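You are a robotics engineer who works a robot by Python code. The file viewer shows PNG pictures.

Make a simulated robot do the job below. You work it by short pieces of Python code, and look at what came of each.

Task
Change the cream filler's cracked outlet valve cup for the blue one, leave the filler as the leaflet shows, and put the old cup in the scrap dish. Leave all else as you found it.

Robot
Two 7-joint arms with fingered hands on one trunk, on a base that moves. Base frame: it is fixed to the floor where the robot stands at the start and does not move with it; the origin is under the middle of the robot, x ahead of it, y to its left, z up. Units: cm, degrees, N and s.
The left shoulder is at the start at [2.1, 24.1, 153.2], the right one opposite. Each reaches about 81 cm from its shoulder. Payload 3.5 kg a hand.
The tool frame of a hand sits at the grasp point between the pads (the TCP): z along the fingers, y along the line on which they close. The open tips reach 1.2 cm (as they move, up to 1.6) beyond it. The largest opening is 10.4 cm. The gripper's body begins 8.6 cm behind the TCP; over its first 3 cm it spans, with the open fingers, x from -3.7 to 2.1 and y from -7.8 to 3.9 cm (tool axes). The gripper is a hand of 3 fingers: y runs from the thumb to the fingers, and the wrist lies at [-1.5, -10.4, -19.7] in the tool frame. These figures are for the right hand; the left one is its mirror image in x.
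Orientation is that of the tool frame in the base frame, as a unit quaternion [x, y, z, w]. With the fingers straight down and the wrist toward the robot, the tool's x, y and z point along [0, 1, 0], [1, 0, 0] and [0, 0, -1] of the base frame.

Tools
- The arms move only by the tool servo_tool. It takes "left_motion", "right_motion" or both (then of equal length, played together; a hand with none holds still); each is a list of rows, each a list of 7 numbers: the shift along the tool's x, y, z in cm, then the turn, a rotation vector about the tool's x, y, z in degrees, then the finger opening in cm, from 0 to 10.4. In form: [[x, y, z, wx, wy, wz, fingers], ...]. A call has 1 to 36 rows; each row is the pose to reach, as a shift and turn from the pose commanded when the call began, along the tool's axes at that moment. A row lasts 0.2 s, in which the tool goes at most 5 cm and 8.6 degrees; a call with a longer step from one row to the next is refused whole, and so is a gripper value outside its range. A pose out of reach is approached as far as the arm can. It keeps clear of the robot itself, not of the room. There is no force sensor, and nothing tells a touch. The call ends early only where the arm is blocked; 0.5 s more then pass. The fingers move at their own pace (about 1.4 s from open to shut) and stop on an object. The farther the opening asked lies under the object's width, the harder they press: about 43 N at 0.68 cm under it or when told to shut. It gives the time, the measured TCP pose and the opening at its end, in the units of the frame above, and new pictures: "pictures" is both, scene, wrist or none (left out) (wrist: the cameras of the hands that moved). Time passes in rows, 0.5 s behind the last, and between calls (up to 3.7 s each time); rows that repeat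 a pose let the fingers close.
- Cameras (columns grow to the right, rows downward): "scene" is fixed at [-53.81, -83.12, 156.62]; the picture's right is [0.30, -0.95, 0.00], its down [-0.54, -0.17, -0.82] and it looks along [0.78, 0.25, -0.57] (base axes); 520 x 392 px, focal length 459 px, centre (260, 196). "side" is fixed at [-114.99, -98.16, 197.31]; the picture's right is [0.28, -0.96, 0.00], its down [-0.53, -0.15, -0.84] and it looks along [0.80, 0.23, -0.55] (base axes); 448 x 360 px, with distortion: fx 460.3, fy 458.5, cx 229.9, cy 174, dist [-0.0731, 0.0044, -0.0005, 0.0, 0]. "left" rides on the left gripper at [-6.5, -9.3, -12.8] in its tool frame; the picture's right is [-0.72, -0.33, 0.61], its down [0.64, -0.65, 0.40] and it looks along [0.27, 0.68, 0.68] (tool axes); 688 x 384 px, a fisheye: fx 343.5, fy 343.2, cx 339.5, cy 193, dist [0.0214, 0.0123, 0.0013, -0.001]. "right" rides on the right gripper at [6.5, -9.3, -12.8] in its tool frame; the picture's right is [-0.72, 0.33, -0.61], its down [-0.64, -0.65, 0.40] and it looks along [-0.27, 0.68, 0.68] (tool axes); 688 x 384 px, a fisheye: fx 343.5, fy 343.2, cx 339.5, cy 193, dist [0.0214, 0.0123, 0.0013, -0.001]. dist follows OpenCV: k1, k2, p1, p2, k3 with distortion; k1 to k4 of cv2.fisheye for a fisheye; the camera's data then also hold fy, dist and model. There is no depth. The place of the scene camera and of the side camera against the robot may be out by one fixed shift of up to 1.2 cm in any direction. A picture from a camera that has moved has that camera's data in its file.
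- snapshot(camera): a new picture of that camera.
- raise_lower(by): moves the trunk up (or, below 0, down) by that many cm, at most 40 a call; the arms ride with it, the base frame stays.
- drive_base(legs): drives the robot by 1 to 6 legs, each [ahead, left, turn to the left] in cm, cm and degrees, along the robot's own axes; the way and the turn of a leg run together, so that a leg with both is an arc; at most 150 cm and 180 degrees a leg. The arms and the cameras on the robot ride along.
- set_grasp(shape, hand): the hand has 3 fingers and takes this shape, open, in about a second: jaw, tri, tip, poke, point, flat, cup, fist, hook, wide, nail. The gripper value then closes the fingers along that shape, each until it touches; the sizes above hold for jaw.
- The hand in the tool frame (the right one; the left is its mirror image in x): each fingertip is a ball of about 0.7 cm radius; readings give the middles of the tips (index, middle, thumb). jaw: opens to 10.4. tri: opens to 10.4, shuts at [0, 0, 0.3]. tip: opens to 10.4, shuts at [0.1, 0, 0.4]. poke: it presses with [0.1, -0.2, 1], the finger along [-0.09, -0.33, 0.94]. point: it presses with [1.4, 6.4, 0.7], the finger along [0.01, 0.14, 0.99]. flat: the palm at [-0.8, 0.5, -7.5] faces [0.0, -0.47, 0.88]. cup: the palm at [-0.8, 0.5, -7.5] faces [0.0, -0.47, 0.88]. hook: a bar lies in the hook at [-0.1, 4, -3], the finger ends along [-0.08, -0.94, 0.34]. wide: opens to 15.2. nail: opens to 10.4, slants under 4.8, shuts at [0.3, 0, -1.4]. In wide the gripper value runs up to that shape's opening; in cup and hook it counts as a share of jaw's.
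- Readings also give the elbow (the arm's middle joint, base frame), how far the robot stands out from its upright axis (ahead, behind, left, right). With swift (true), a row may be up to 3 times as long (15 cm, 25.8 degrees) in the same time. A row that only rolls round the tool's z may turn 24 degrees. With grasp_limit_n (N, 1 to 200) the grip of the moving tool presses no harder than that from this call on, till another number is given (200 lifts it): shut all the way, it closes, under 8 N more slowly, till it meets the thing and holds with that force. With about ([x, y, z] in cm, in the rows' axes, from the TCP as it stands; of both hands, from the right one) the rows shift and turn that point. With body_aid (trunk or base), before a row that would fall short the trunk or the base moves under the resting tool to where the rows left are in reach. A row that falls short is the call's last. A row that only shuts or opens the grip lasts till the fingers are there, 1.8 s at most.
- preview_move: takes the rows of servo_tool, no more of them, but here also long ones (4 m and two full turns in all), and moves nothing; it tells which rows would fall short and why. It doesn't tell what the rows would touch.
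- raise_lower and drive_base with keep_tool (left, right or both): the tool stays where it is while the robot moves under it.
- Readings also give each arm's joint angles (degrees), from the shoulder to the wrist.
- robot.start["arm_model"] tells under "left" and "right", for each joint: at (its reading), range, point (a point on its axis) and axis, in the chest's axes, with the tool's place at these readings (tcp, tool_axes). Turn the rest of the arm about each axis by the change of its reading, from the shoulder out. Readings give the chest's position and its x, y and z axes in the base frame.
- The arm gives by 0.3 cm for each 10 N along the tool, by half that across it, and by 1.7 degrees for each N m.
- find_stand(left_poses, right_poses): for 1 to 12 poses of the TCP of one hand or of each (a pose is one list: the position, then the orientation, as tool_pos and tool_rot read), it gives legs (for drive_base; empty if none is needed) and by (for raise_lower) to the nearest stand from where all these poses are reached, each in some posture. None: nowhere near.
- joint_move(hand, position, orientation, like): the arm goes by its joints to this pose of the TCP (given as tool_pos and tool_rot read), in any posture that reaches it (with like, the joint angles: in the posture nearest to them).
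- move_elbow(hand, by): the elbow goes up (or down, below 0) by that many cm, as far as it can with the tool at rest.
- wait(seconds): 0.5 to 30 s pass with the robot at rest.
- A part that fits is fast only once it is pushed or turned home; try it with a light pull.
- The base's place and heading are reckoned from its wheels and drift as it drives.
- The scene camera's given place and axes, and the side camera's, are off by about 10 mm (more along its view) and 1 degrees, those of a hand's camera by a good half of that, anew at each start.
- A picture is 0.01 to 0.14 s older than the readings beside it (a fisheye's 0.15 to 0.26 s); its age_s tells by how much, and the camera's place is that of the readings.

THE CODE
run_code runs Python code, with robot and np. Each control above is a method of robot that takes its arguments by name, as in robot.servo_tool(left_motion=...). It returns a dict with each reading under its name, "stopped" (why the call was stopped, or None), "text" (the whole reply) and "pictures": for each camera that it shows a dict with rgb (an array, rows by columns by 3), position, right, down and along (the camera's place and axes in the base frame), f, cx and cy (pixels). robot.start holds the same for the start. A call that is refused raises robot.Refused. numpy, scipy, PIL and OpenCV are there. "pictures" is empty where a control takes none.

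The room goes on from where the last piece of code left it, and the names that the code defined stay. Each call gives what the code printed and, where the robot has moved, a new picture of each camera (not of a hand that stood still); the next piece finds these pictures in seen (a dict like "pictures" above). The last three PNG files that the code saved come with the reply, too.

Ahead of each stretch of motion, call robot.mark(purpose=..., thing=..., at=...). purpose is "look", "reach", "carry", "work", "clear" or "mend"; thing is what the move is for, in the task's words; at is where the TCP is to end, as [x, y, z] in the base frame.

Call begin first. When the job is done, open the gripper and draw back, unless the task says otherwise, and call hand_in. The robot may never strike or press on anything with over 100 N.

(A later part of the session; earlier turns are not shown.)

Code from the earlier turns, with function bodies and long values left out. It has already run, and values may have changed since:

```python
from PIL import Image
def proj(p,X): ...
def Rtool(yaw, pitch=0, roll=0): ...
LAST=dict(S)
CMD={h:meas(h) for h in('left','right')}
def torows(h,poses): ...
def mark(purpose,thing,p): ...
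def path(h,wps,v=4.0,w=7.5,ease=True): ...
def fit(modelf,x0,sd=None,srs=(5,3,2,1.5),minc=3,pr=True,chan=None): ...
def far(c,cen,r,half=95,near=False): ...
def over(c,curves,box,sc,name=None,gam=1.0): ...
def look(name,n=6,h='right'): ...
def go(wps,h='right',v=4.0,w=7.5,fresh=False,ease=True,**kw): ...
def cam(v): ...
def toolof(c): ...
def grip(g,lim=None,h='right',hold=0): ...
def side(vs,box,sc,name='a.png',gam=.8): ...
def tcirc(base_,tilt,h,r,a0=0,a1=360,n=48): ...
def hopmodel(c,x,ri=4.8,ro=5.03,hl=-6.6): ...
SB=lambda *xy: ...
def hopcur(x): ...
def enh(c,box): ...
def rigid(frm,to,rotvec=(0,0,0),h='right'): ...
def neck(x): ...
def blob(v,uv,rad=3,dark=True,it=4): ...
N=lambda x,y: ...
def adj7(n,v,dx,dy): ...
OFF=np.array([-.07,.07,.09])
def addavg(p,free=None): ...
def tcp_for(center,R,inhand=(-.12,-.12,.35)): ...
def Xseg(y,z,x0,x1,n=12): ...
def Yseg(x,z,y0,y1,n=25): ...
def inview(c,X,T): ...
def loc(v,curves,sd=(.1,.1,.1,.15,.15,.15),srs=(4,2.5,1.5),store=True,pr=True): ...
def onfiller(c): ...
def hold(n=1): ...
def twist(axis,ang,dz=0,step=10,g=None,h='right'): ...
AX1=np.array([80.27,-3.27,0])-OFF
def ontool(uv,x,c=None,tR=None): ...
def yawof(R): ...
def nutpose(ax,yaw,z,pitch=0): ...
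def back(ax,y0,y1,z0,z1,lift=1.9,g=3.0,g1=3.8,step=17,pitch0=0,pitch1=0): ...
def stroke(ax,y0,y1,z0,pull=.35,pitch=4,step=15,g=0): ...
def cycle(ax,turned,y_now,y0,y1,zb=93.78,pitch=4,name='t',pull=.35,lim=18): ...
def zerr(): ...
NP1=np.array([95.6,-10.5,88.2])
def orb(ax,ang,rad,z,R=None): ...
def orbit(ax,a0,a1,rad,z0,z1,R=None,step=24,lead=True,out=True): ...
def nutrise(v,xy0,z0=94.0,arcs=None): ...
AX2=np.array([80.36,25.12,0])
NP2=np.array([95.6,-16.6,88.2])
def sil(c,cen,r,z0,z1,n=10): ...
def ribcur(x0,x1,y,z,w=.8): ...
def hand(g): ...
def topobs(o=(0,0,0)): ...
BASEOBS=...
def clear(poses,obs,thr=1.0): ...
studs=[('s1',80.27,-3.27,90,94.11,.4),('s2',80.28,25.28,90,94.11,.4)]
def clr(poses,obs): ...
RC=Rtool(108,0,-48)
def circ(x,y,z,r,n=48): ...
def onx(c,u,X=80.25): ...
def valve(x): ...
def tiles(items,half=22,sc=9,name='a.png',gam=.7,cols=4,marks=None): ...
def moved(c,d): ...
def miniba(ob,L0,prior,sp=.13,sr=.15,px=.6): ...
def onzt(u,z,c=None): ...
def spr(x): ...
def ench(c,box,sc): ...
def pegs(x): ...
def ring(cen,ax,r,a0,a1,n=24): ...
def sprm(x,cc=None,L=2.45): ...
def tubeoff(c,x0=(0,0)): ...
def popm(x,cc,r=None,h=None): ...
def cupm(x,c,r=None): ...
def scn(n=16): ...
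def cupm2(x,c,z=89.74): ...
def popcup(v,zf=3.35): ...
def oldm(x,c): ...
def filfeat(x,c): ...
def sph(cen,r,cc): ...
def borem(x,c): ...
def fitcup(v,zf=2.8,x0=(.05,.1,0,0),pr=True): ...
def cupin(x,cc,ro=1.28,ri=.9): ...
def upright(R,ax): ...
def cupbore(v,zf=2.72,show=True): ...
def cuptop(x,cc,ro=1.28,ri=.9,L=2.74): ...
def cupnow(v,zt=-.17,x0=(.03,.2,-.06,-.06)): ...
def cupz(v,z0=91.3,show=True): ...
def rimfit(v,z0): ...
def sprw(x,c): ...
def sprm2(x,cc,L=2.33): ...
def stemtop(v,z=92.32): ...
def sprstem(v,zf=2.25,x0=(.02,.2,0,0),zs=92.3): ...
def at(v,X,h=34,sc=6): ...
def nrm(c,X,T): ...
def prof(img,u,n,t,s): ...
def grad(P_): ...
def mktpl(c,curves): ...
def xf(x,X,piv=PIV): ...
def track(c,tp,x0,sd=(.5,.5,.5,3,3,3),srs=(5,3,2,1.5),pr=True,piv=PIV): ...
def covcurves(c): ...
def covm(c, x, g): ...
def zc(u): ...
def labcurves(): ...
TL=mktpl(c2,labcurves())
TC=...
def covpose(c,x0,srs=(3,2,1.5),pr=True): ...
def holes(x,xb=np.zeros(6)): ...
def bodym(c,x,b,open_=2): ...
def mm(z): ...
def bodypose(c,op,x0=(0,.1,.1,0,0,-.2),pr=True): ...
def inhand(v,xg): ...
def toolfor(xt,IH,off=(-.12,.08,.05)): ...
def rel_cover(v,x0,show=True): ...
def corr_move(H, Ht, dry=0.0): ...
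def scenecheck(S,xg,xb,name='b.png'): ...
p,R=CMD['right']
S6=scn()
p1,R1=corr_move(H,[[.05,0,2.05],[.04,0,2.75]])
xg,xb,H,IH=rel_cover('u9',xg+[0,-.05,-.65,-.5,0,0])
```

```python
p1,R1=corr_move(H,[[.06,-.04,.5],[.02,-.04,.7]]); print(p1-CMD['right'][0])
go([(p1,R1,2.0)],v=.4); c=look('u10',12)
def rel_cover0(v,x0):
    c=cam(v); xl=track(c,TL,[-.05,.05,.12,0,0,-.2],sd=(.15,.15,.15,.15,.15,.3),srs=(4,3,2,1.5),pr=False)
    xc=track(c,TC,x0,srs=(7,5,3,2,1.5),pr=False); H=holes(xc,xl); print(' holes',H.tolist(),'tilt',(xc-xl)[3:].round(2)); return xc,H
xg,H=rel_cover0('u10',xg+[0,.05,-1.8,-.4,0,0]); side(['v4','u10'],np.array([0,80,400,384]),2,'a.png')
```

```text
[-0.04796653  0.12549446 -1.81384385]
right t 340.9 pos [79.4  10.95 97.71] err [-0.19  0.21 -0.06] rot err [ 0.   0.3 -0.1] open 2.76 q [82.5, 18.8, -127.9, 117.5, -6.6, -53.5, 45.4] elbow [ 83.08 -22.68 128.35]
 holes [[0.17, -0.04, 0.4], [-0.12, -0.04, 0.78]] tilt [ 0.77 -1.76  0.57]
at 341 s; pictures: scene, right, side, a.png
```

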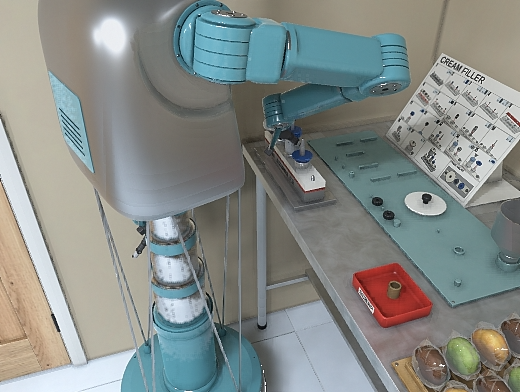

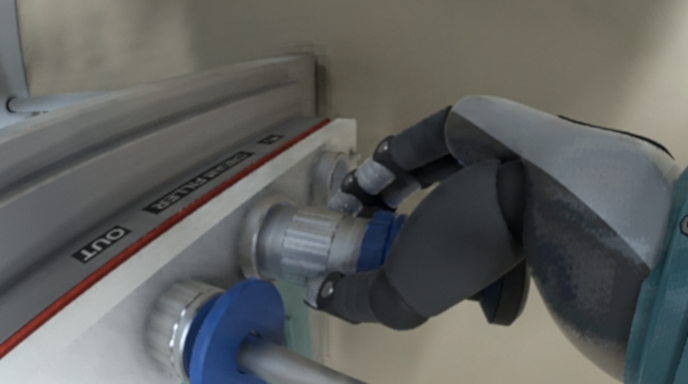

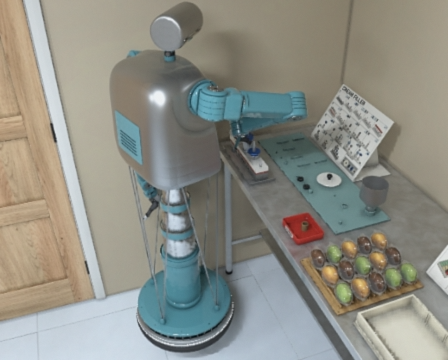

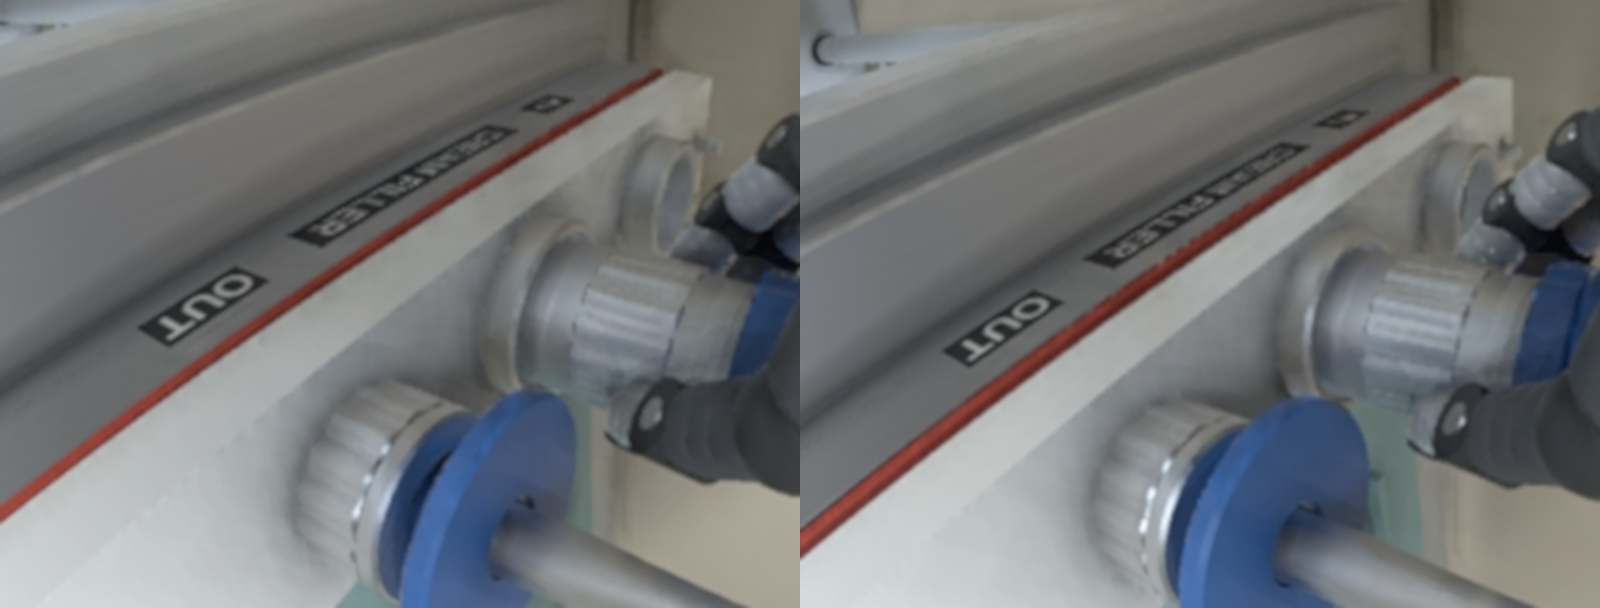

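```python
pa,Ra=corr_move(H,[[.02,0,.3],[0,0,.45]],.8); pb,Rb=corr_move(H,[[.02,0,-.15],[0,0,-.15]],1.)
go([(pa,Ra,2.0),(pb,Rb,2.0)],v=.2,w=.5); c=look('u11',12)
xg,H=rel_cover0('u11',xg+[0,.05,-.55,-.7,.8,-.5]); side(['v3','u11'],np.array([0,80,400,384]),2,'a.png')
```

```text
right t 342.6 pos [79.55 11.   97.32] err [-0.13  0.13  0.28] rot err [ 0.2 -0.1 -0. ] open 2.76 q [82.5, 17.9, -128.2, 116.2, -5.5, -53.2, 45.9] elbow [ 82.92 -21.72 128.41]
 holes [[0.06, -0.01, 0.06], [-0.05, -0.01, 0.03]] tilt [-0.05 -0.54  0.23]
at 343 s; pictures: scene, right, side, a.png
```

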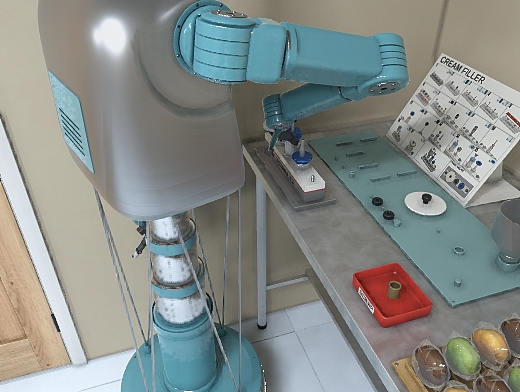

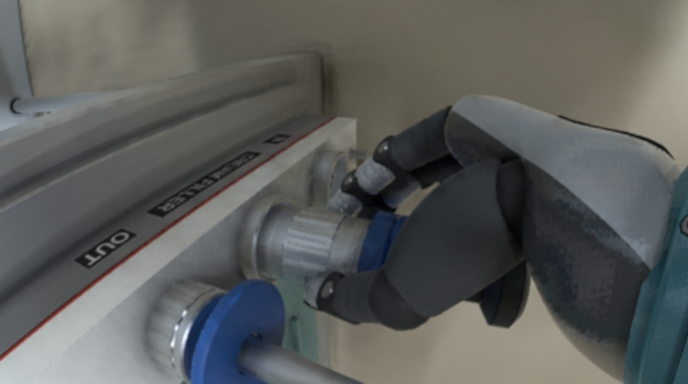

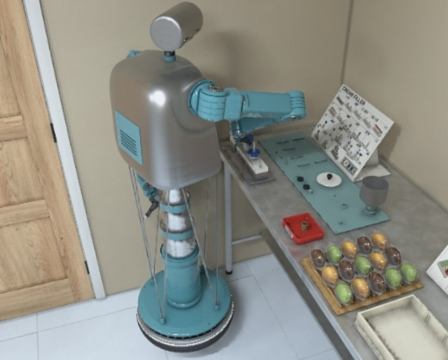

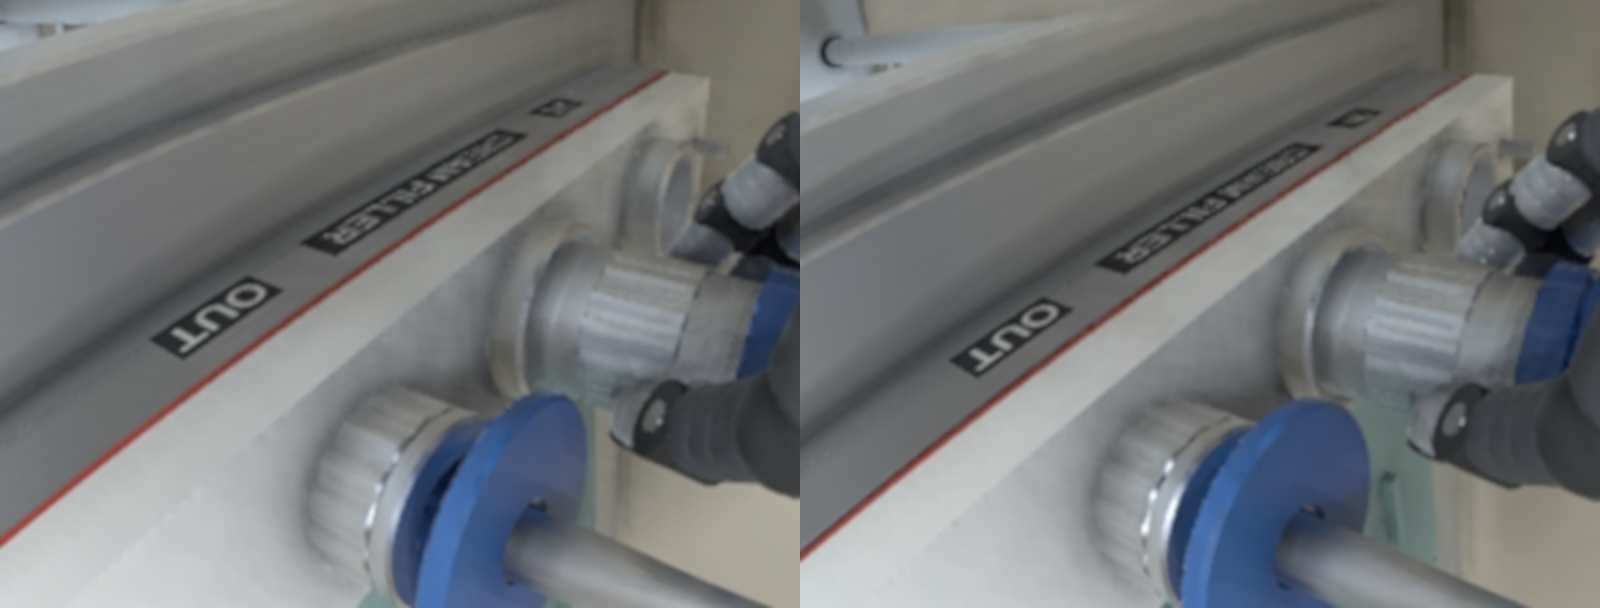

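```python
p,R=CMD['right']; mark('clear','cover',p-5*R[:,2])
grip(5.2); go([(p-4.8*R[:,2],RC,5.4)],v=2.); c=look('u12',12); xg,H=rel_cover0('u12',np.array([0,.05,.12,0,0,-.2]))
side(['v1','u12'],np.array([0,80,400,384]),2,'a.png')
print(AX1,AX2,NP1,NP2)
```

```text
right t 344.0 pos [79.68 10.9  97.11] err [-0.    0.04  0.07] rot err [ 0.3  0.2 -0.1] open 5.02 q [82.3, 18.2, -128.1, 116.1, -5.7, -52.5, 46.0] elbow [ 83.27 -21.86 128.06]
right t 345.4 pos [ 76.57  10.13 100.71] err [0.04 0.13 0.15] rot err [-0.2  0.3 -0.3] open 5.31 q [83.1, 18.1, -128.5, 126.3, -9.0, -64.0, 44.0] elbow [ 83.41 -21.95 128.89]
 holes [[0.12, 0.07, -0.04], [-0.1, 0.07, 0.02]] tilt [ 0.11 -0.16  0.43]
[80.34 -3.34 -0.09] [80.36 25.12  0.  ] [ 95.6 -10.5  88.2] [ 95.6 -16.6  88.2]
at 345 s; pictures: scene, right, side, a.png
```

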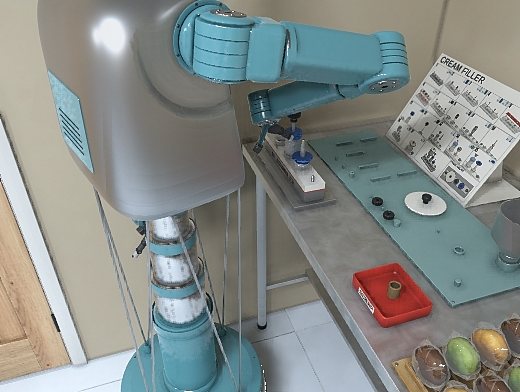

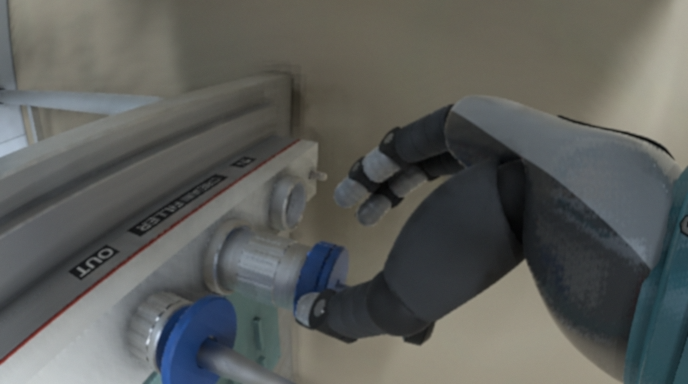

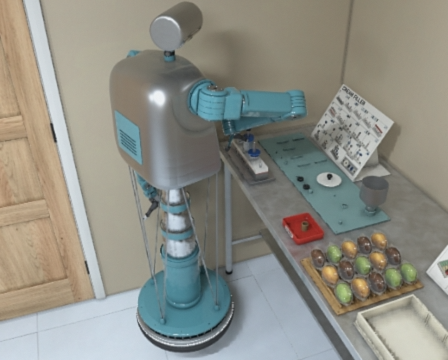

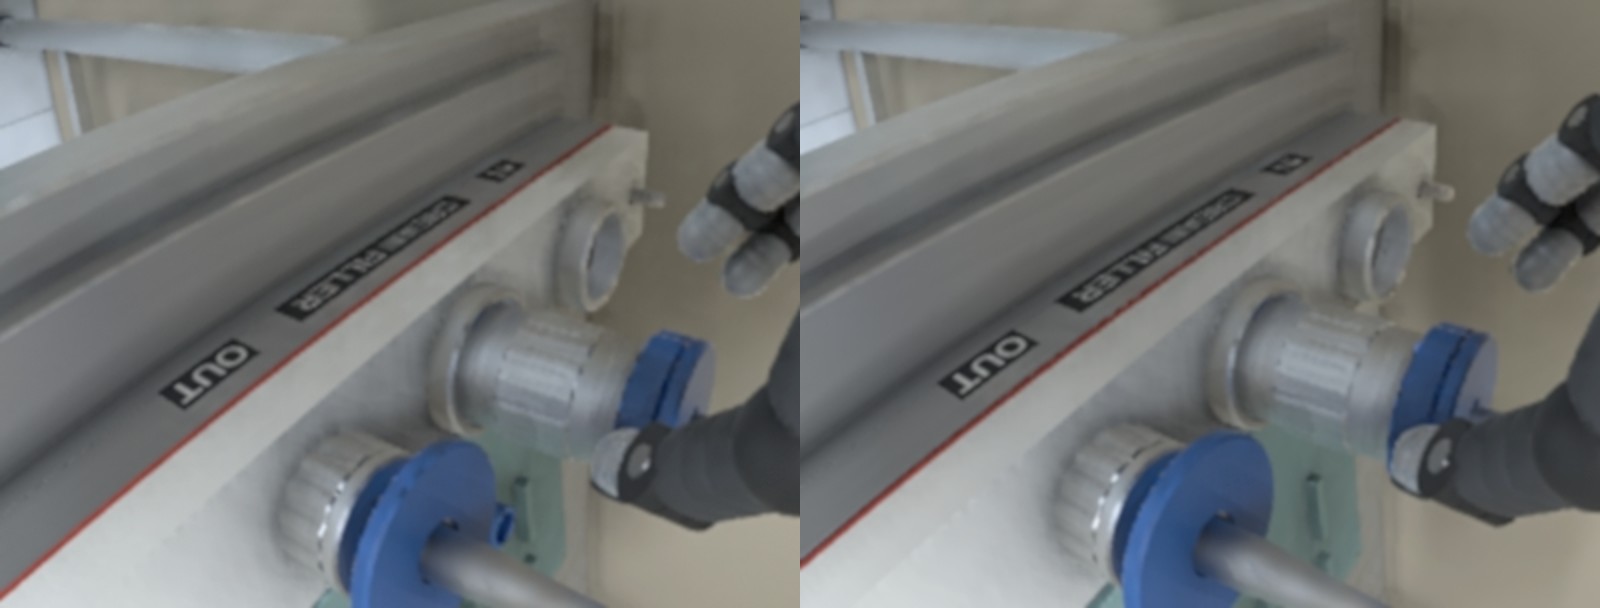

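```python
RN=Rtool(40); mark('reach','far cover nut',[95.5,-16.6,88.25])
MATOBS=[('lid',106.8,-15.3,87,88.6,5.4),('lidk',106.8,-15.3,87,91,1.3),('nut1',95.5,-10.5,87,88.3,1.4),('peg',95.5,-13.45,87,88,.35),('bigpeg',95.57,-19.8,87,88.2,.9),('peg1',95.5,-7.44,87,88,.35)]
w=[((74.6,6,100.6),Rtool(105,0,-46),5.4),((75.3,-2,100),Rtool(95,0,-42),5.2),((85,-10,98),Rtool(65,0,-24),4.6),((93.8,-15.5,94),Rtool(44,0,-4),4.2),((95.6,-16.75,91),RN,4.0,2.5)]
clear(path('right',w),topobs()+BASEOBS+studs+MATOBS,2.)
t=robot.preview_move(right_motion=torows('right',path('right',w)))['text']; print(t[:150])
def nutfit(v,xy,z=88.25,name='a.png',hole=True):
    c=cam(v); m=lambda x:[(c,*far(c,(x[0],x[1],z),1.33,80)),(c,*far(c,(x[0],x[1],z-1.2),1.33,60,True))]
    x=fit(m,xy,[.5,.5],srs=(6,4,2,1.5),minc=2); u=proj(c,np.array([[*x,z]])).reshape(-1).astype(int)
    over(c,[k[1] for k in m(x)]+[circ(*x,z,.45,16)],np.array([u[0]-55,u[1]-55,u[0]+65,u[1]+50]),9,name,.6); p,R=toolof(c); print(' tcp',p.round(2),'nut in tool',(R.T@(np.r_[x,z]-p)).round(2)); return x
if t.startswith('every'):
    go(w); c=look('m1',10); x=nutfit('m1',[95.5,-16.6])
```

```text
clearance {'cap': (1.77, 0, [-1.1, 3.4, 0.4])} rows 16
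every row is in reach
right fingertips at the last pose, as now bent (base frame): [[46.4, -86.7, 90.7], [46.0, -88.4, 90.6], [39.5, -86.0, 90.8]]
right t 349.1 pos [ 95.35 -16.54  91.03] err [-0.25  0.21  0.03] rot err [-0.   0.1 -0.3] open 4.14 q [74.7, 59.7, -115.6, 98.0, 30.9, -22.9, 59.7] elbow [ 76.8  -42.38 128.75]
  fit [ 95.34  -16.676] n 62 of 72 med px 0.41
 tcp [ 95.41 -16.53  91.21] nut in tool [-0.07 -0.14  2.96]
at 349 s; pictures: scene, right, side, a.png
```

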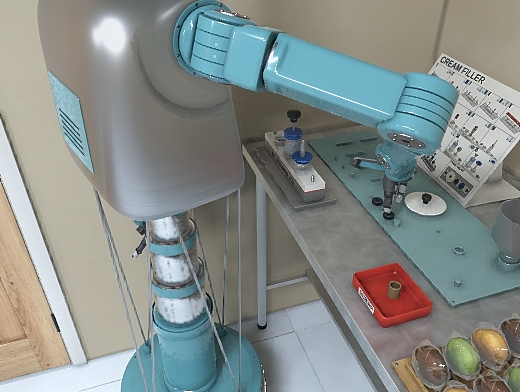

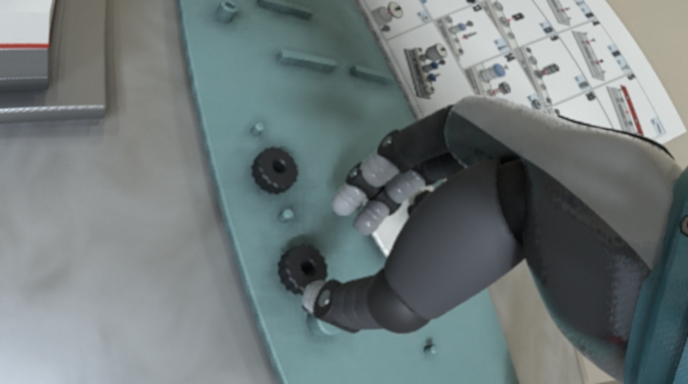

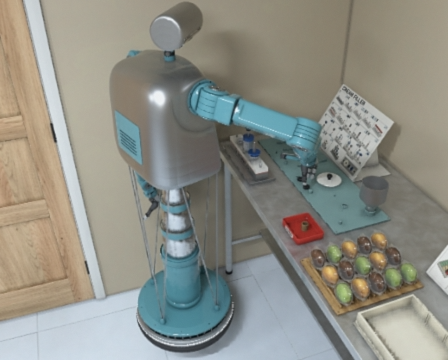

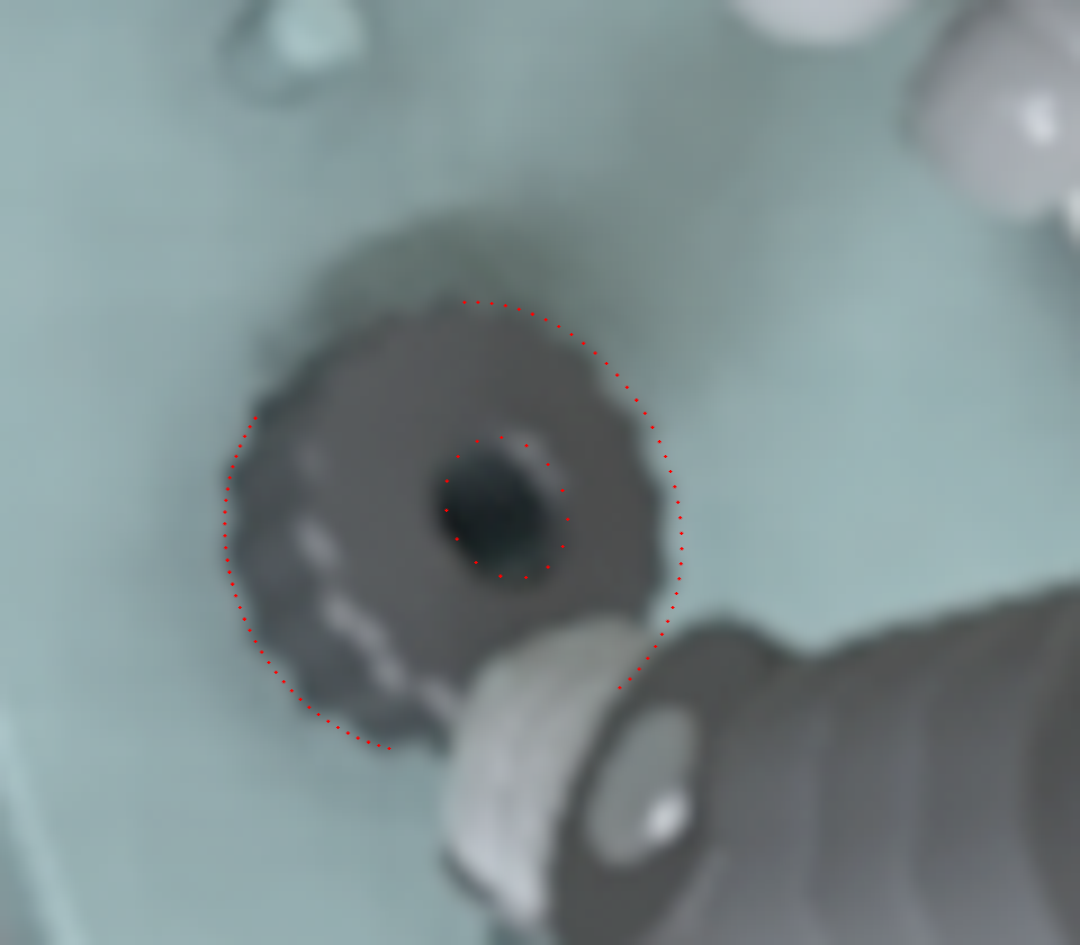

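```python
import inspect
c=look('m2')
Image.fromarray(c['rgb']).resize((1376,768),Image.BICUBIC).save('b.png')
x=nutfit('m2',[95.3,-16.7])
print(x, LAST['right_fingertips'], LAST['right_opening'])
s=scn(4); Image.fromarray(np.asarray(s).astype(np.uint8)).resize((1040,784),Image.BICUBIC).save('c.png')
print(MATOBS, BASEOBS, studs, OFF)
```

```text
fit [ 95.341 -16.674] n 62 of 72 med px 0.43
 tcp [ 95.41 -16.53  91.21] nut in tool [-0.07 -0.14  2.96]
[ 95.34119674 -16.67435235] [[0.87, 2.68, 0.43], [-0.87, 2.84, 0.37], [-0.02, -2.73, 0.28]] 4.14
[('lid', 106.8, -15.3, 87, 88.6, 5.4), ('lidk', 106.8, -15.3, 87, 91, 1.3), ('nut1', 95.5, -10.5, 87, 88.3, 1.4), ('peg', 95.5, -13.45, 87, 88, 0.35), ('bigpeg', 95.57, -19.8, 87, 88.2, 0.9), ('peg1', 95.5, -7.44, 87, 88, 0.35)] [('wall', 0, 200, 35.2, 99, 0, 300), ('table', 72.3, 135, -200, 34, 80, 86.95), ('body', 77.4, 83.05, -4.9, 26.9, 86, 90.6), ('foot', 74.2, 86.3, -6.2, 28.2, 86, 87.4), ('hopper', 110.5, -39.8, 87, 101.2, 5.3)] [('s1', 80.27, -3.27, 90, 94.11, 0.4), ('s2', 80.28, 25.28, 90, 94.11, 0.4)] [-0.07  0.07  0.09]
at 349 s; pictures: b.png, a.png, c.png
```

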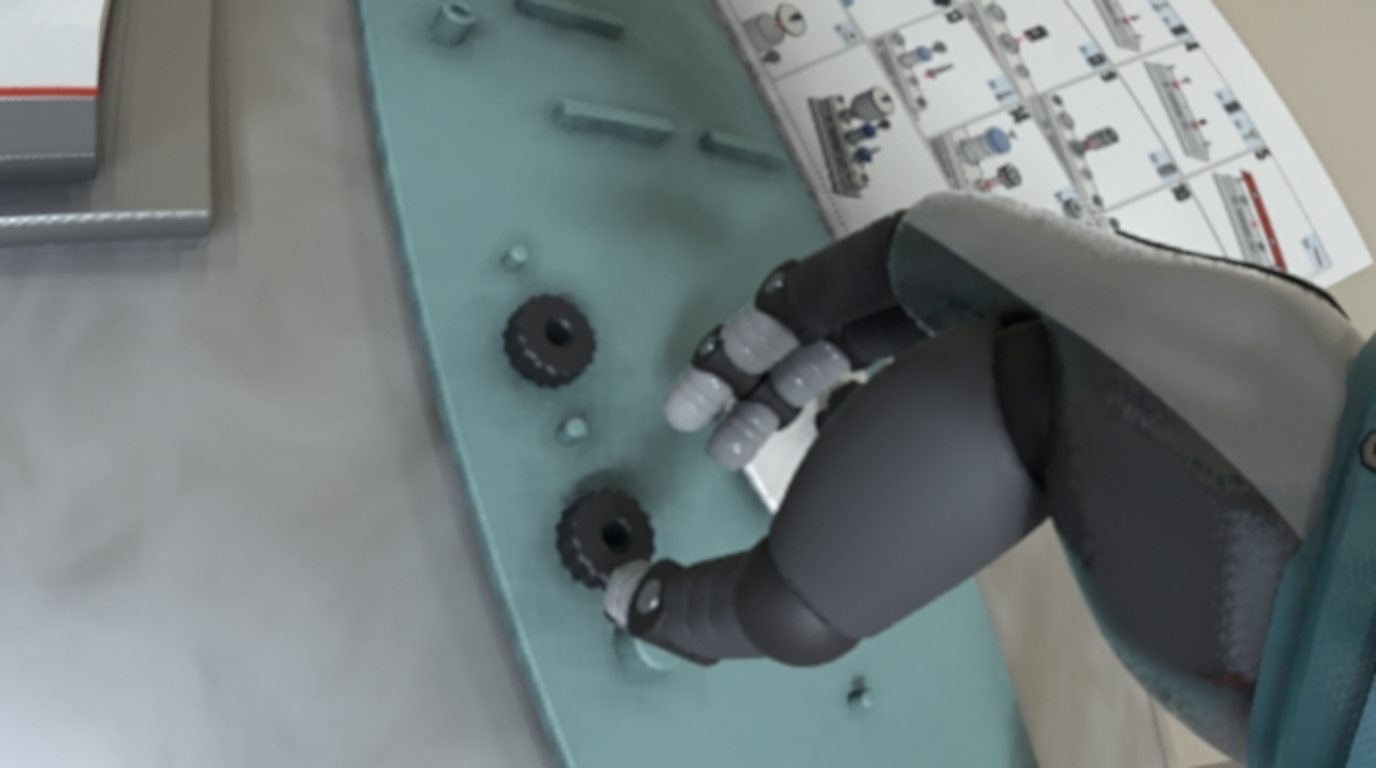

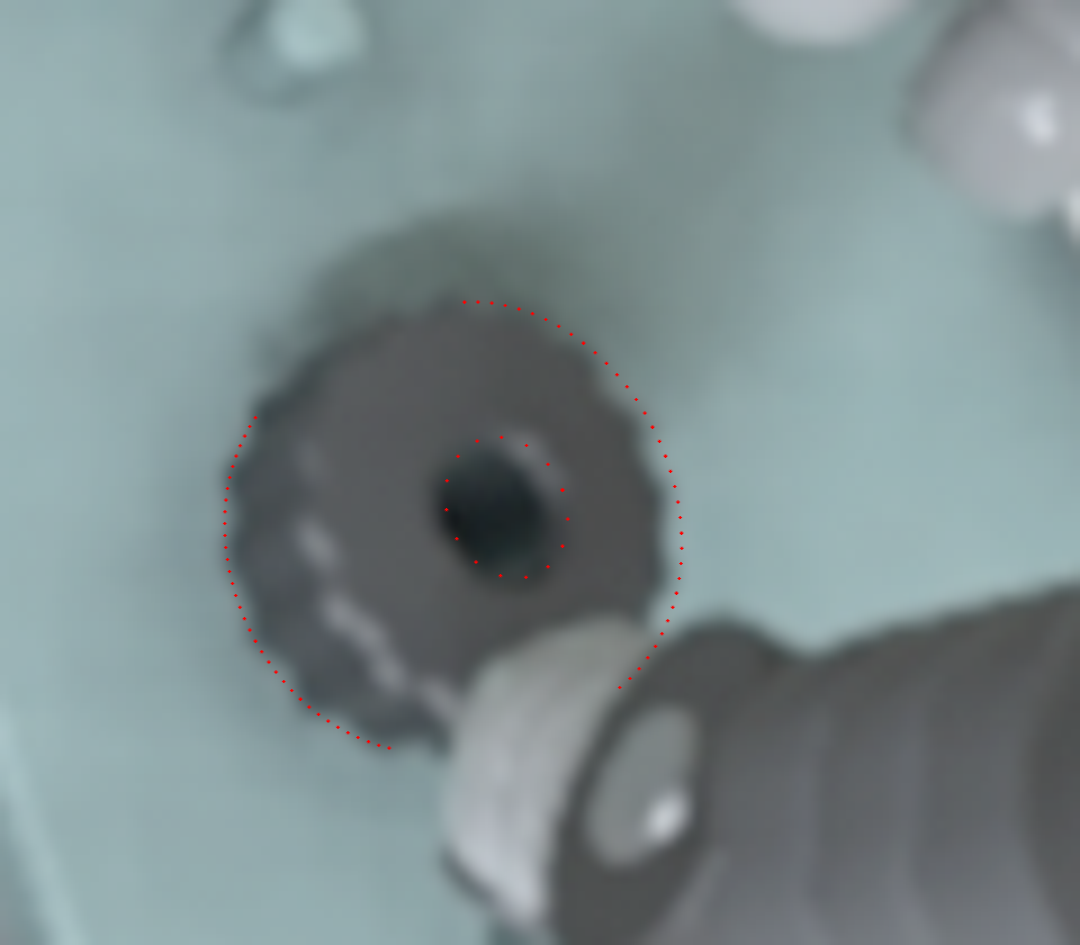

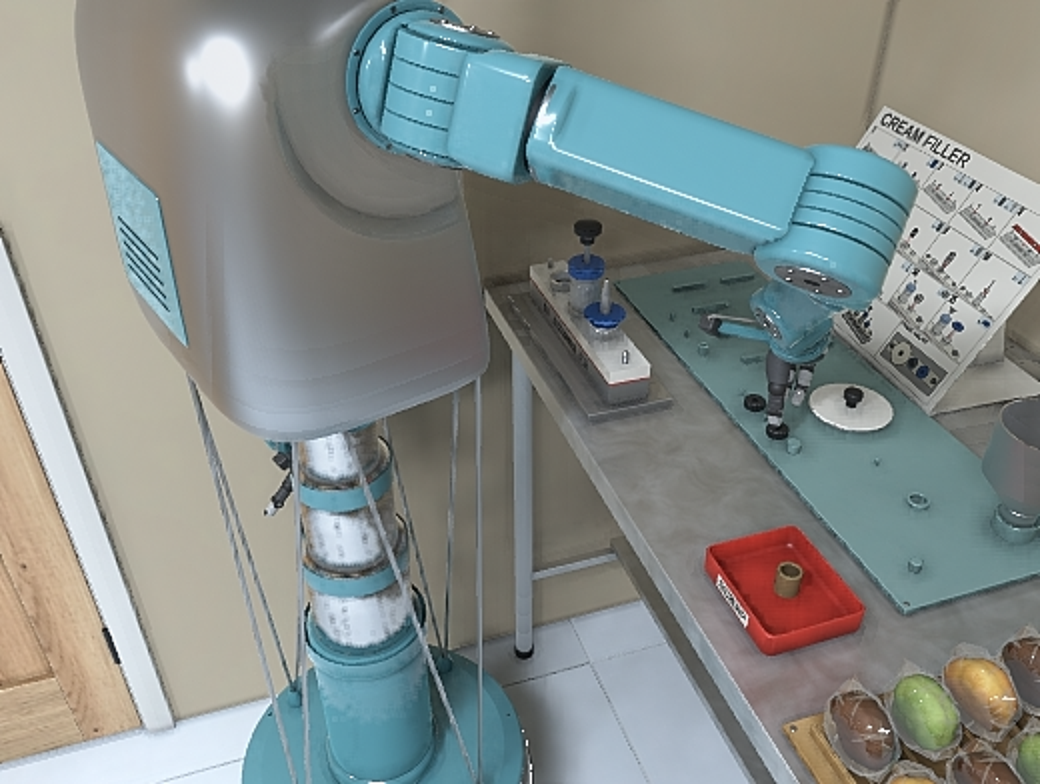

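```python
obs=[o for o in MATOBS]+BASEOBS[1:]
w=[([95.38,-16.88,89.4],RN,3.6),([95.38,-16.88,88.15],RN,3.6,1.2)]
clear(path('right',w),obs)
mark('reach','far cover nut',[95.38,-16.88,88.15])
go(w)
x=nutfit(look('m3') and 'm3',[95.3,-16.65]); print(LAST['right_fingertips'])
```

```text
clearance {'peg': (0.76, 1, [0.6, 2.5, 0.4]), 'bigpeg': (0.89, 1, [0.0, -2.6, 0.3]), 'table': (0.16, 2, [0.6, 2.5, 0.4])} rows 3
right t 349.8 pos [ 95.16 -16.83  88.33] err [-0.22  0.05  0.18] rot err [-0.   0.2 -0.3] open 3.53 q [68.5, 57.7, -112.4, 93.5, 26.1, -20.7, 62.4] elbow [ 76.78 -41.71 126.79]
  fit [ 95.492 -16.515] n 41 of 72 med px 0.5
 tcp [ 95.34 -16.85  88.33] nut in tool [0.16 0.34 0.08]
[[0.83, 2.56, 0.44], [-0.95, 2.48, 0.45], [-0.01, -2.33, 0.27]]
at 350 s; pictures: scene, right, side, a.png
```

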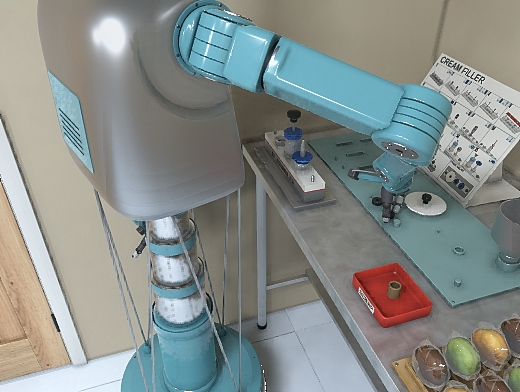

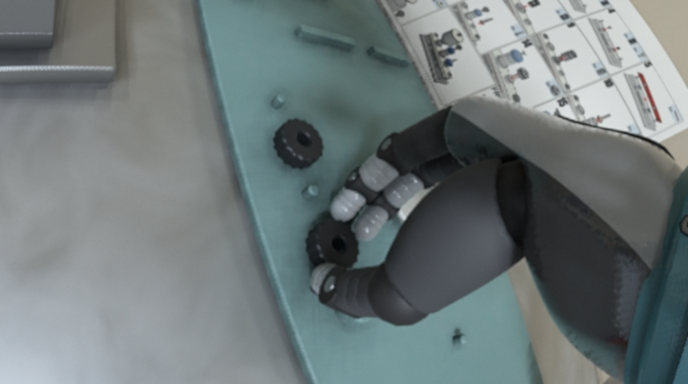

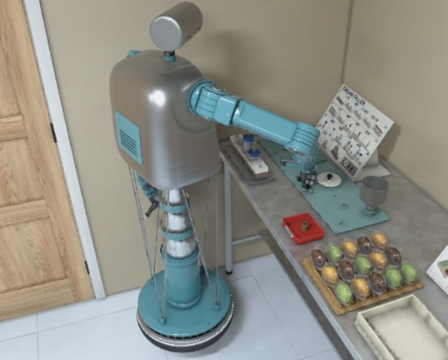

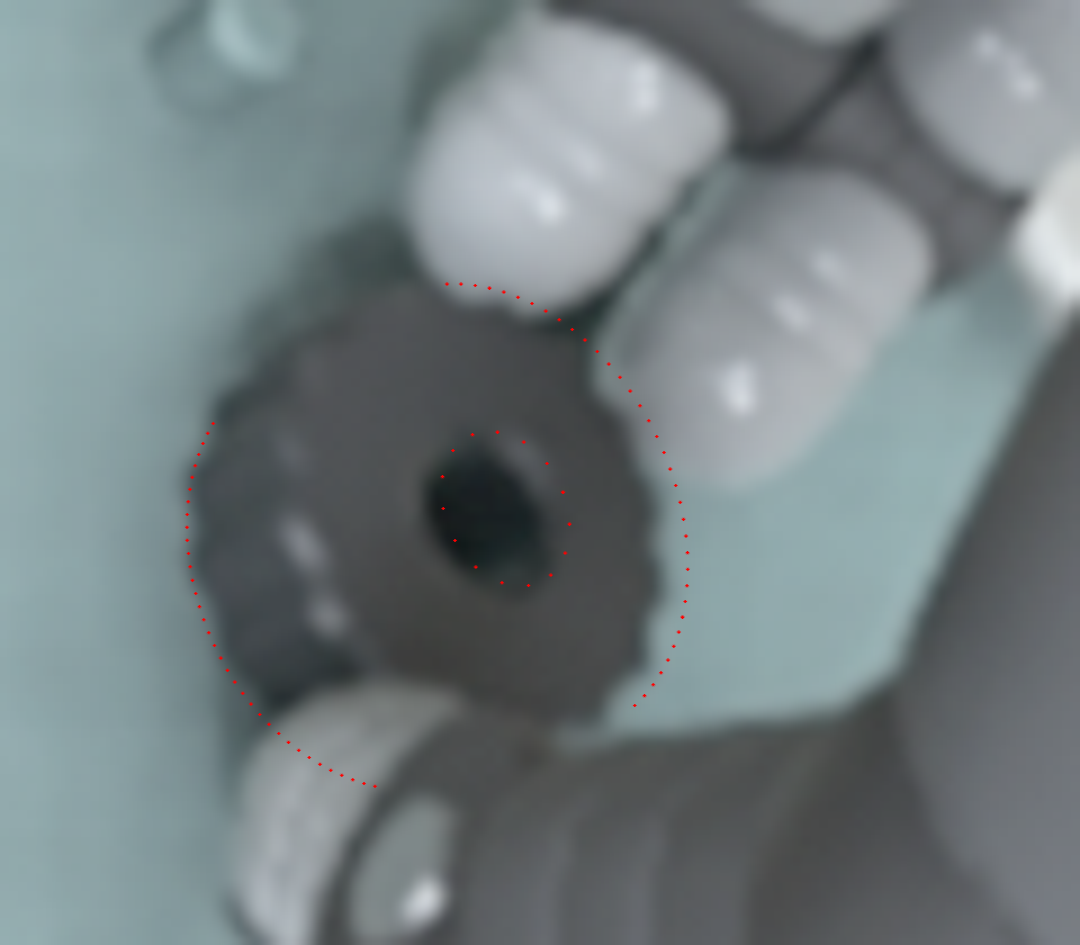

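```python
grip(0,12,hold=2); print(LAST['right_fingertips'],LAST['right_opening'])
c=look('m4')
def nutmodel(c,cen,ax=(0,0,1),r=1.33,h=1.25):
    pass
Image.fromarray((255*(c['rgb']/255.)**.6).astype(np.uint8)).crop((280,190,400,300)).resize((1080,990),Image.BICUBIC).save('a.png')
```

```text
right t 351.2 pos [ 95.16 -16.85  88.33] err [-0.22  0.03  0.18] rot err [-0.   0.1 -0.3] open 2.3 q [68.5, 57.7, -112.4, 93.5, 26.0, -20.8, 62.4] elbow [ 76.69 -41.71 126.66]
[[0.94, 1.92, 0.38], [-0.76, 1.82, 0.24], [0.03, -1.71, 0.23]] 2.3
at 351 s; pictures: scene, right, side, a.png
```

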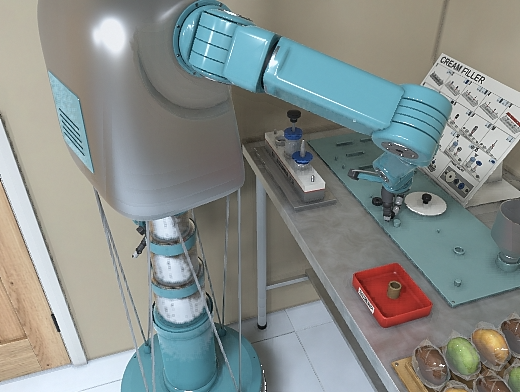

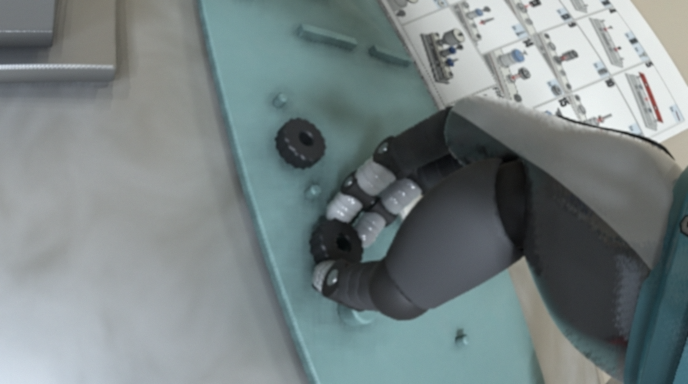

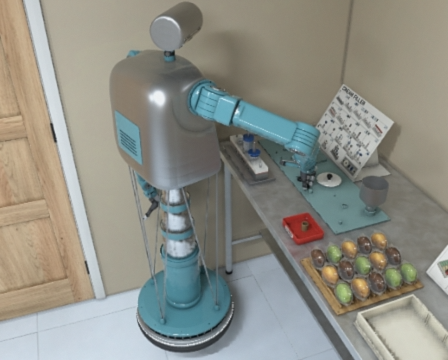

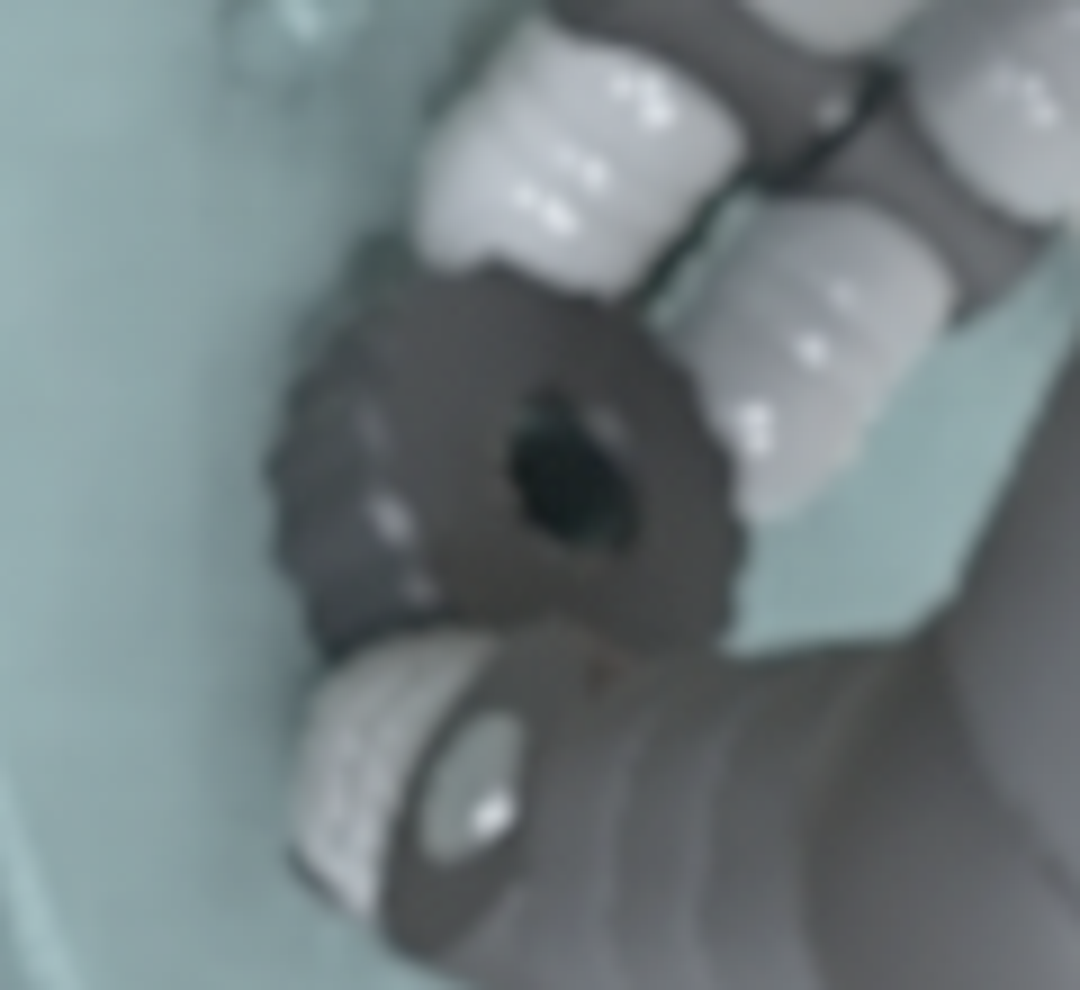

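```python
NT=np.array([.08,.15,0.])
def np2(ax,yaw,z,pitch=0,off=None):
    off=NT if off is None else off
    R=Rtool(yaw,pitch); p=np.array([ax[0],ax[1],z])-R@off; p[2]=z; return p,R
print(AX1,AX2)
pf,Rf=np2(AX2,88,95.95)
w=[([95.38,-16.88,90.5],RN,0,2.0),([94.5,-13,96],Rtool(45),0),([92.5,10,98],Rtool(65),0),([88,22,98],Rtool(82),0),([82.5,25,97.2],Rf,0),(pf,Rf,0,2.0)]
ps=path('right',w); clear(ps,topobs()+BASEOBS+studs+MATOBS,2.0)
r=robot.preview_move(right_motion=torows('right',ps)); print(r['text'][:600])
for y in (100,95,90,22,15,10):
    print(y,end=' '); clear([(*np2(AX2,y,94.3),2.3)],topobs()+BASEOBS,2.0)
```

```text
[80.34 -3.34 -0.09] [80.36 25.12  0.  ]
clearance {'table': (1.31, 0, [0.6, 0.7, 0.4]), 'peg': (1.48, 0, [0.6, 1.2, 0.1]), 'bigpeg': (1.16, 0, [0.0, -0.8, 0.3]), 's2': (0.83, 17, [0.6, 0.7, 0.4])} rows 18
every row is in reach
right fingertips at the last pose, as now bent (base frame): [[68.7, -48.2, 95.7], [69.6, -49.7, 95.8], [66.3, -51.0, 95.9]]
100 clearance {'pknob': (1.91, 0, [6.5, -9.3, -12.8]), 'sock': (1.08, 0, [0.0, -1.9, 0.3]), 'cover': (0.71, 0, [0.6, 1.8, 0.4])} rows 1
95 clearance {'sock': (1.04, 0, [0.0, -1.9, 0.3]), 'cover': (0.71, 0, [0.6, 1.8, 0.4])} rows 1
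90 clearance {'sock': (1.01, 0, [0.0, -1.9, 0.3]), 'cover': (0.71, 0, [0.6, 1.8, 0.4])} rows 1
22 clearance {'cover': (0.71, 0, [0.6, 1.8, 0.4])} rows 1
15 clearance {'cover': (0.71, 0, [0.6, 1.8, 0.4])} rows 1
10 clearance {'cover': (0.71, 0, [0.6, 1.8, 0.4])} rows 1
at 351 s; pictures: scene, side
```

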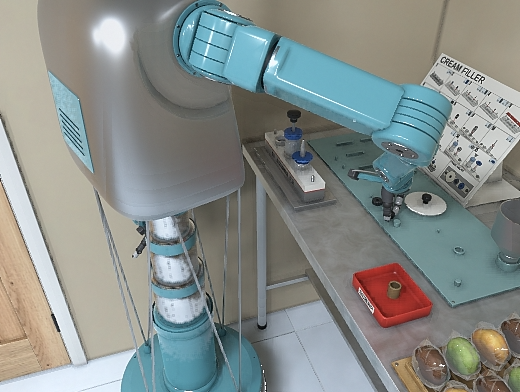

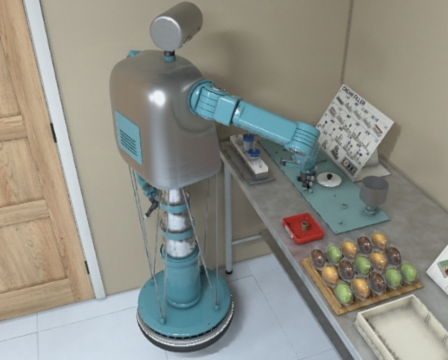

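```python
pf,Rf=np2(AX2,90,97.3)
w=[([95.38,-16.88,90.5],RN,0,2.0),([94.5,-13,96],Rtool(45),0),([92.5,10,98.5],Rtool(65),0),([88,22,98.5],Rtool(83),0),([82.5,25,98],Rf,0),(pf,Rf,0,2.0)]
mark('carry','far cover nut',pf)
go(w); print(LAST['right_fingertips'],LAST['right_opening'])
c=look('m5')
Image.fromarray((255*(c['rgb']/255.)**.6).astype(np.uint8)).crop((260,190,400,310)).resize((1120,960),Image.BICUBIC).save('a.png')
```

```text
right t 355.2 pos [80.36 25.19 97.34] err [-0.08  0.22  0.04] rot err [-0.   0.3  0.2] open 2.27 q [75.4, -1.5, -102.6, 67.8, 77.3, -35.7, 1.9] elbow [ 79.6  -11.84 125.99]
[[0.94, 1.92, 0.38], [-0.76, 1.82, 0.24], [0.03, -1.71, 0.23]] 2.27
at 355 s; pictures: scene, right, side, a.png
```

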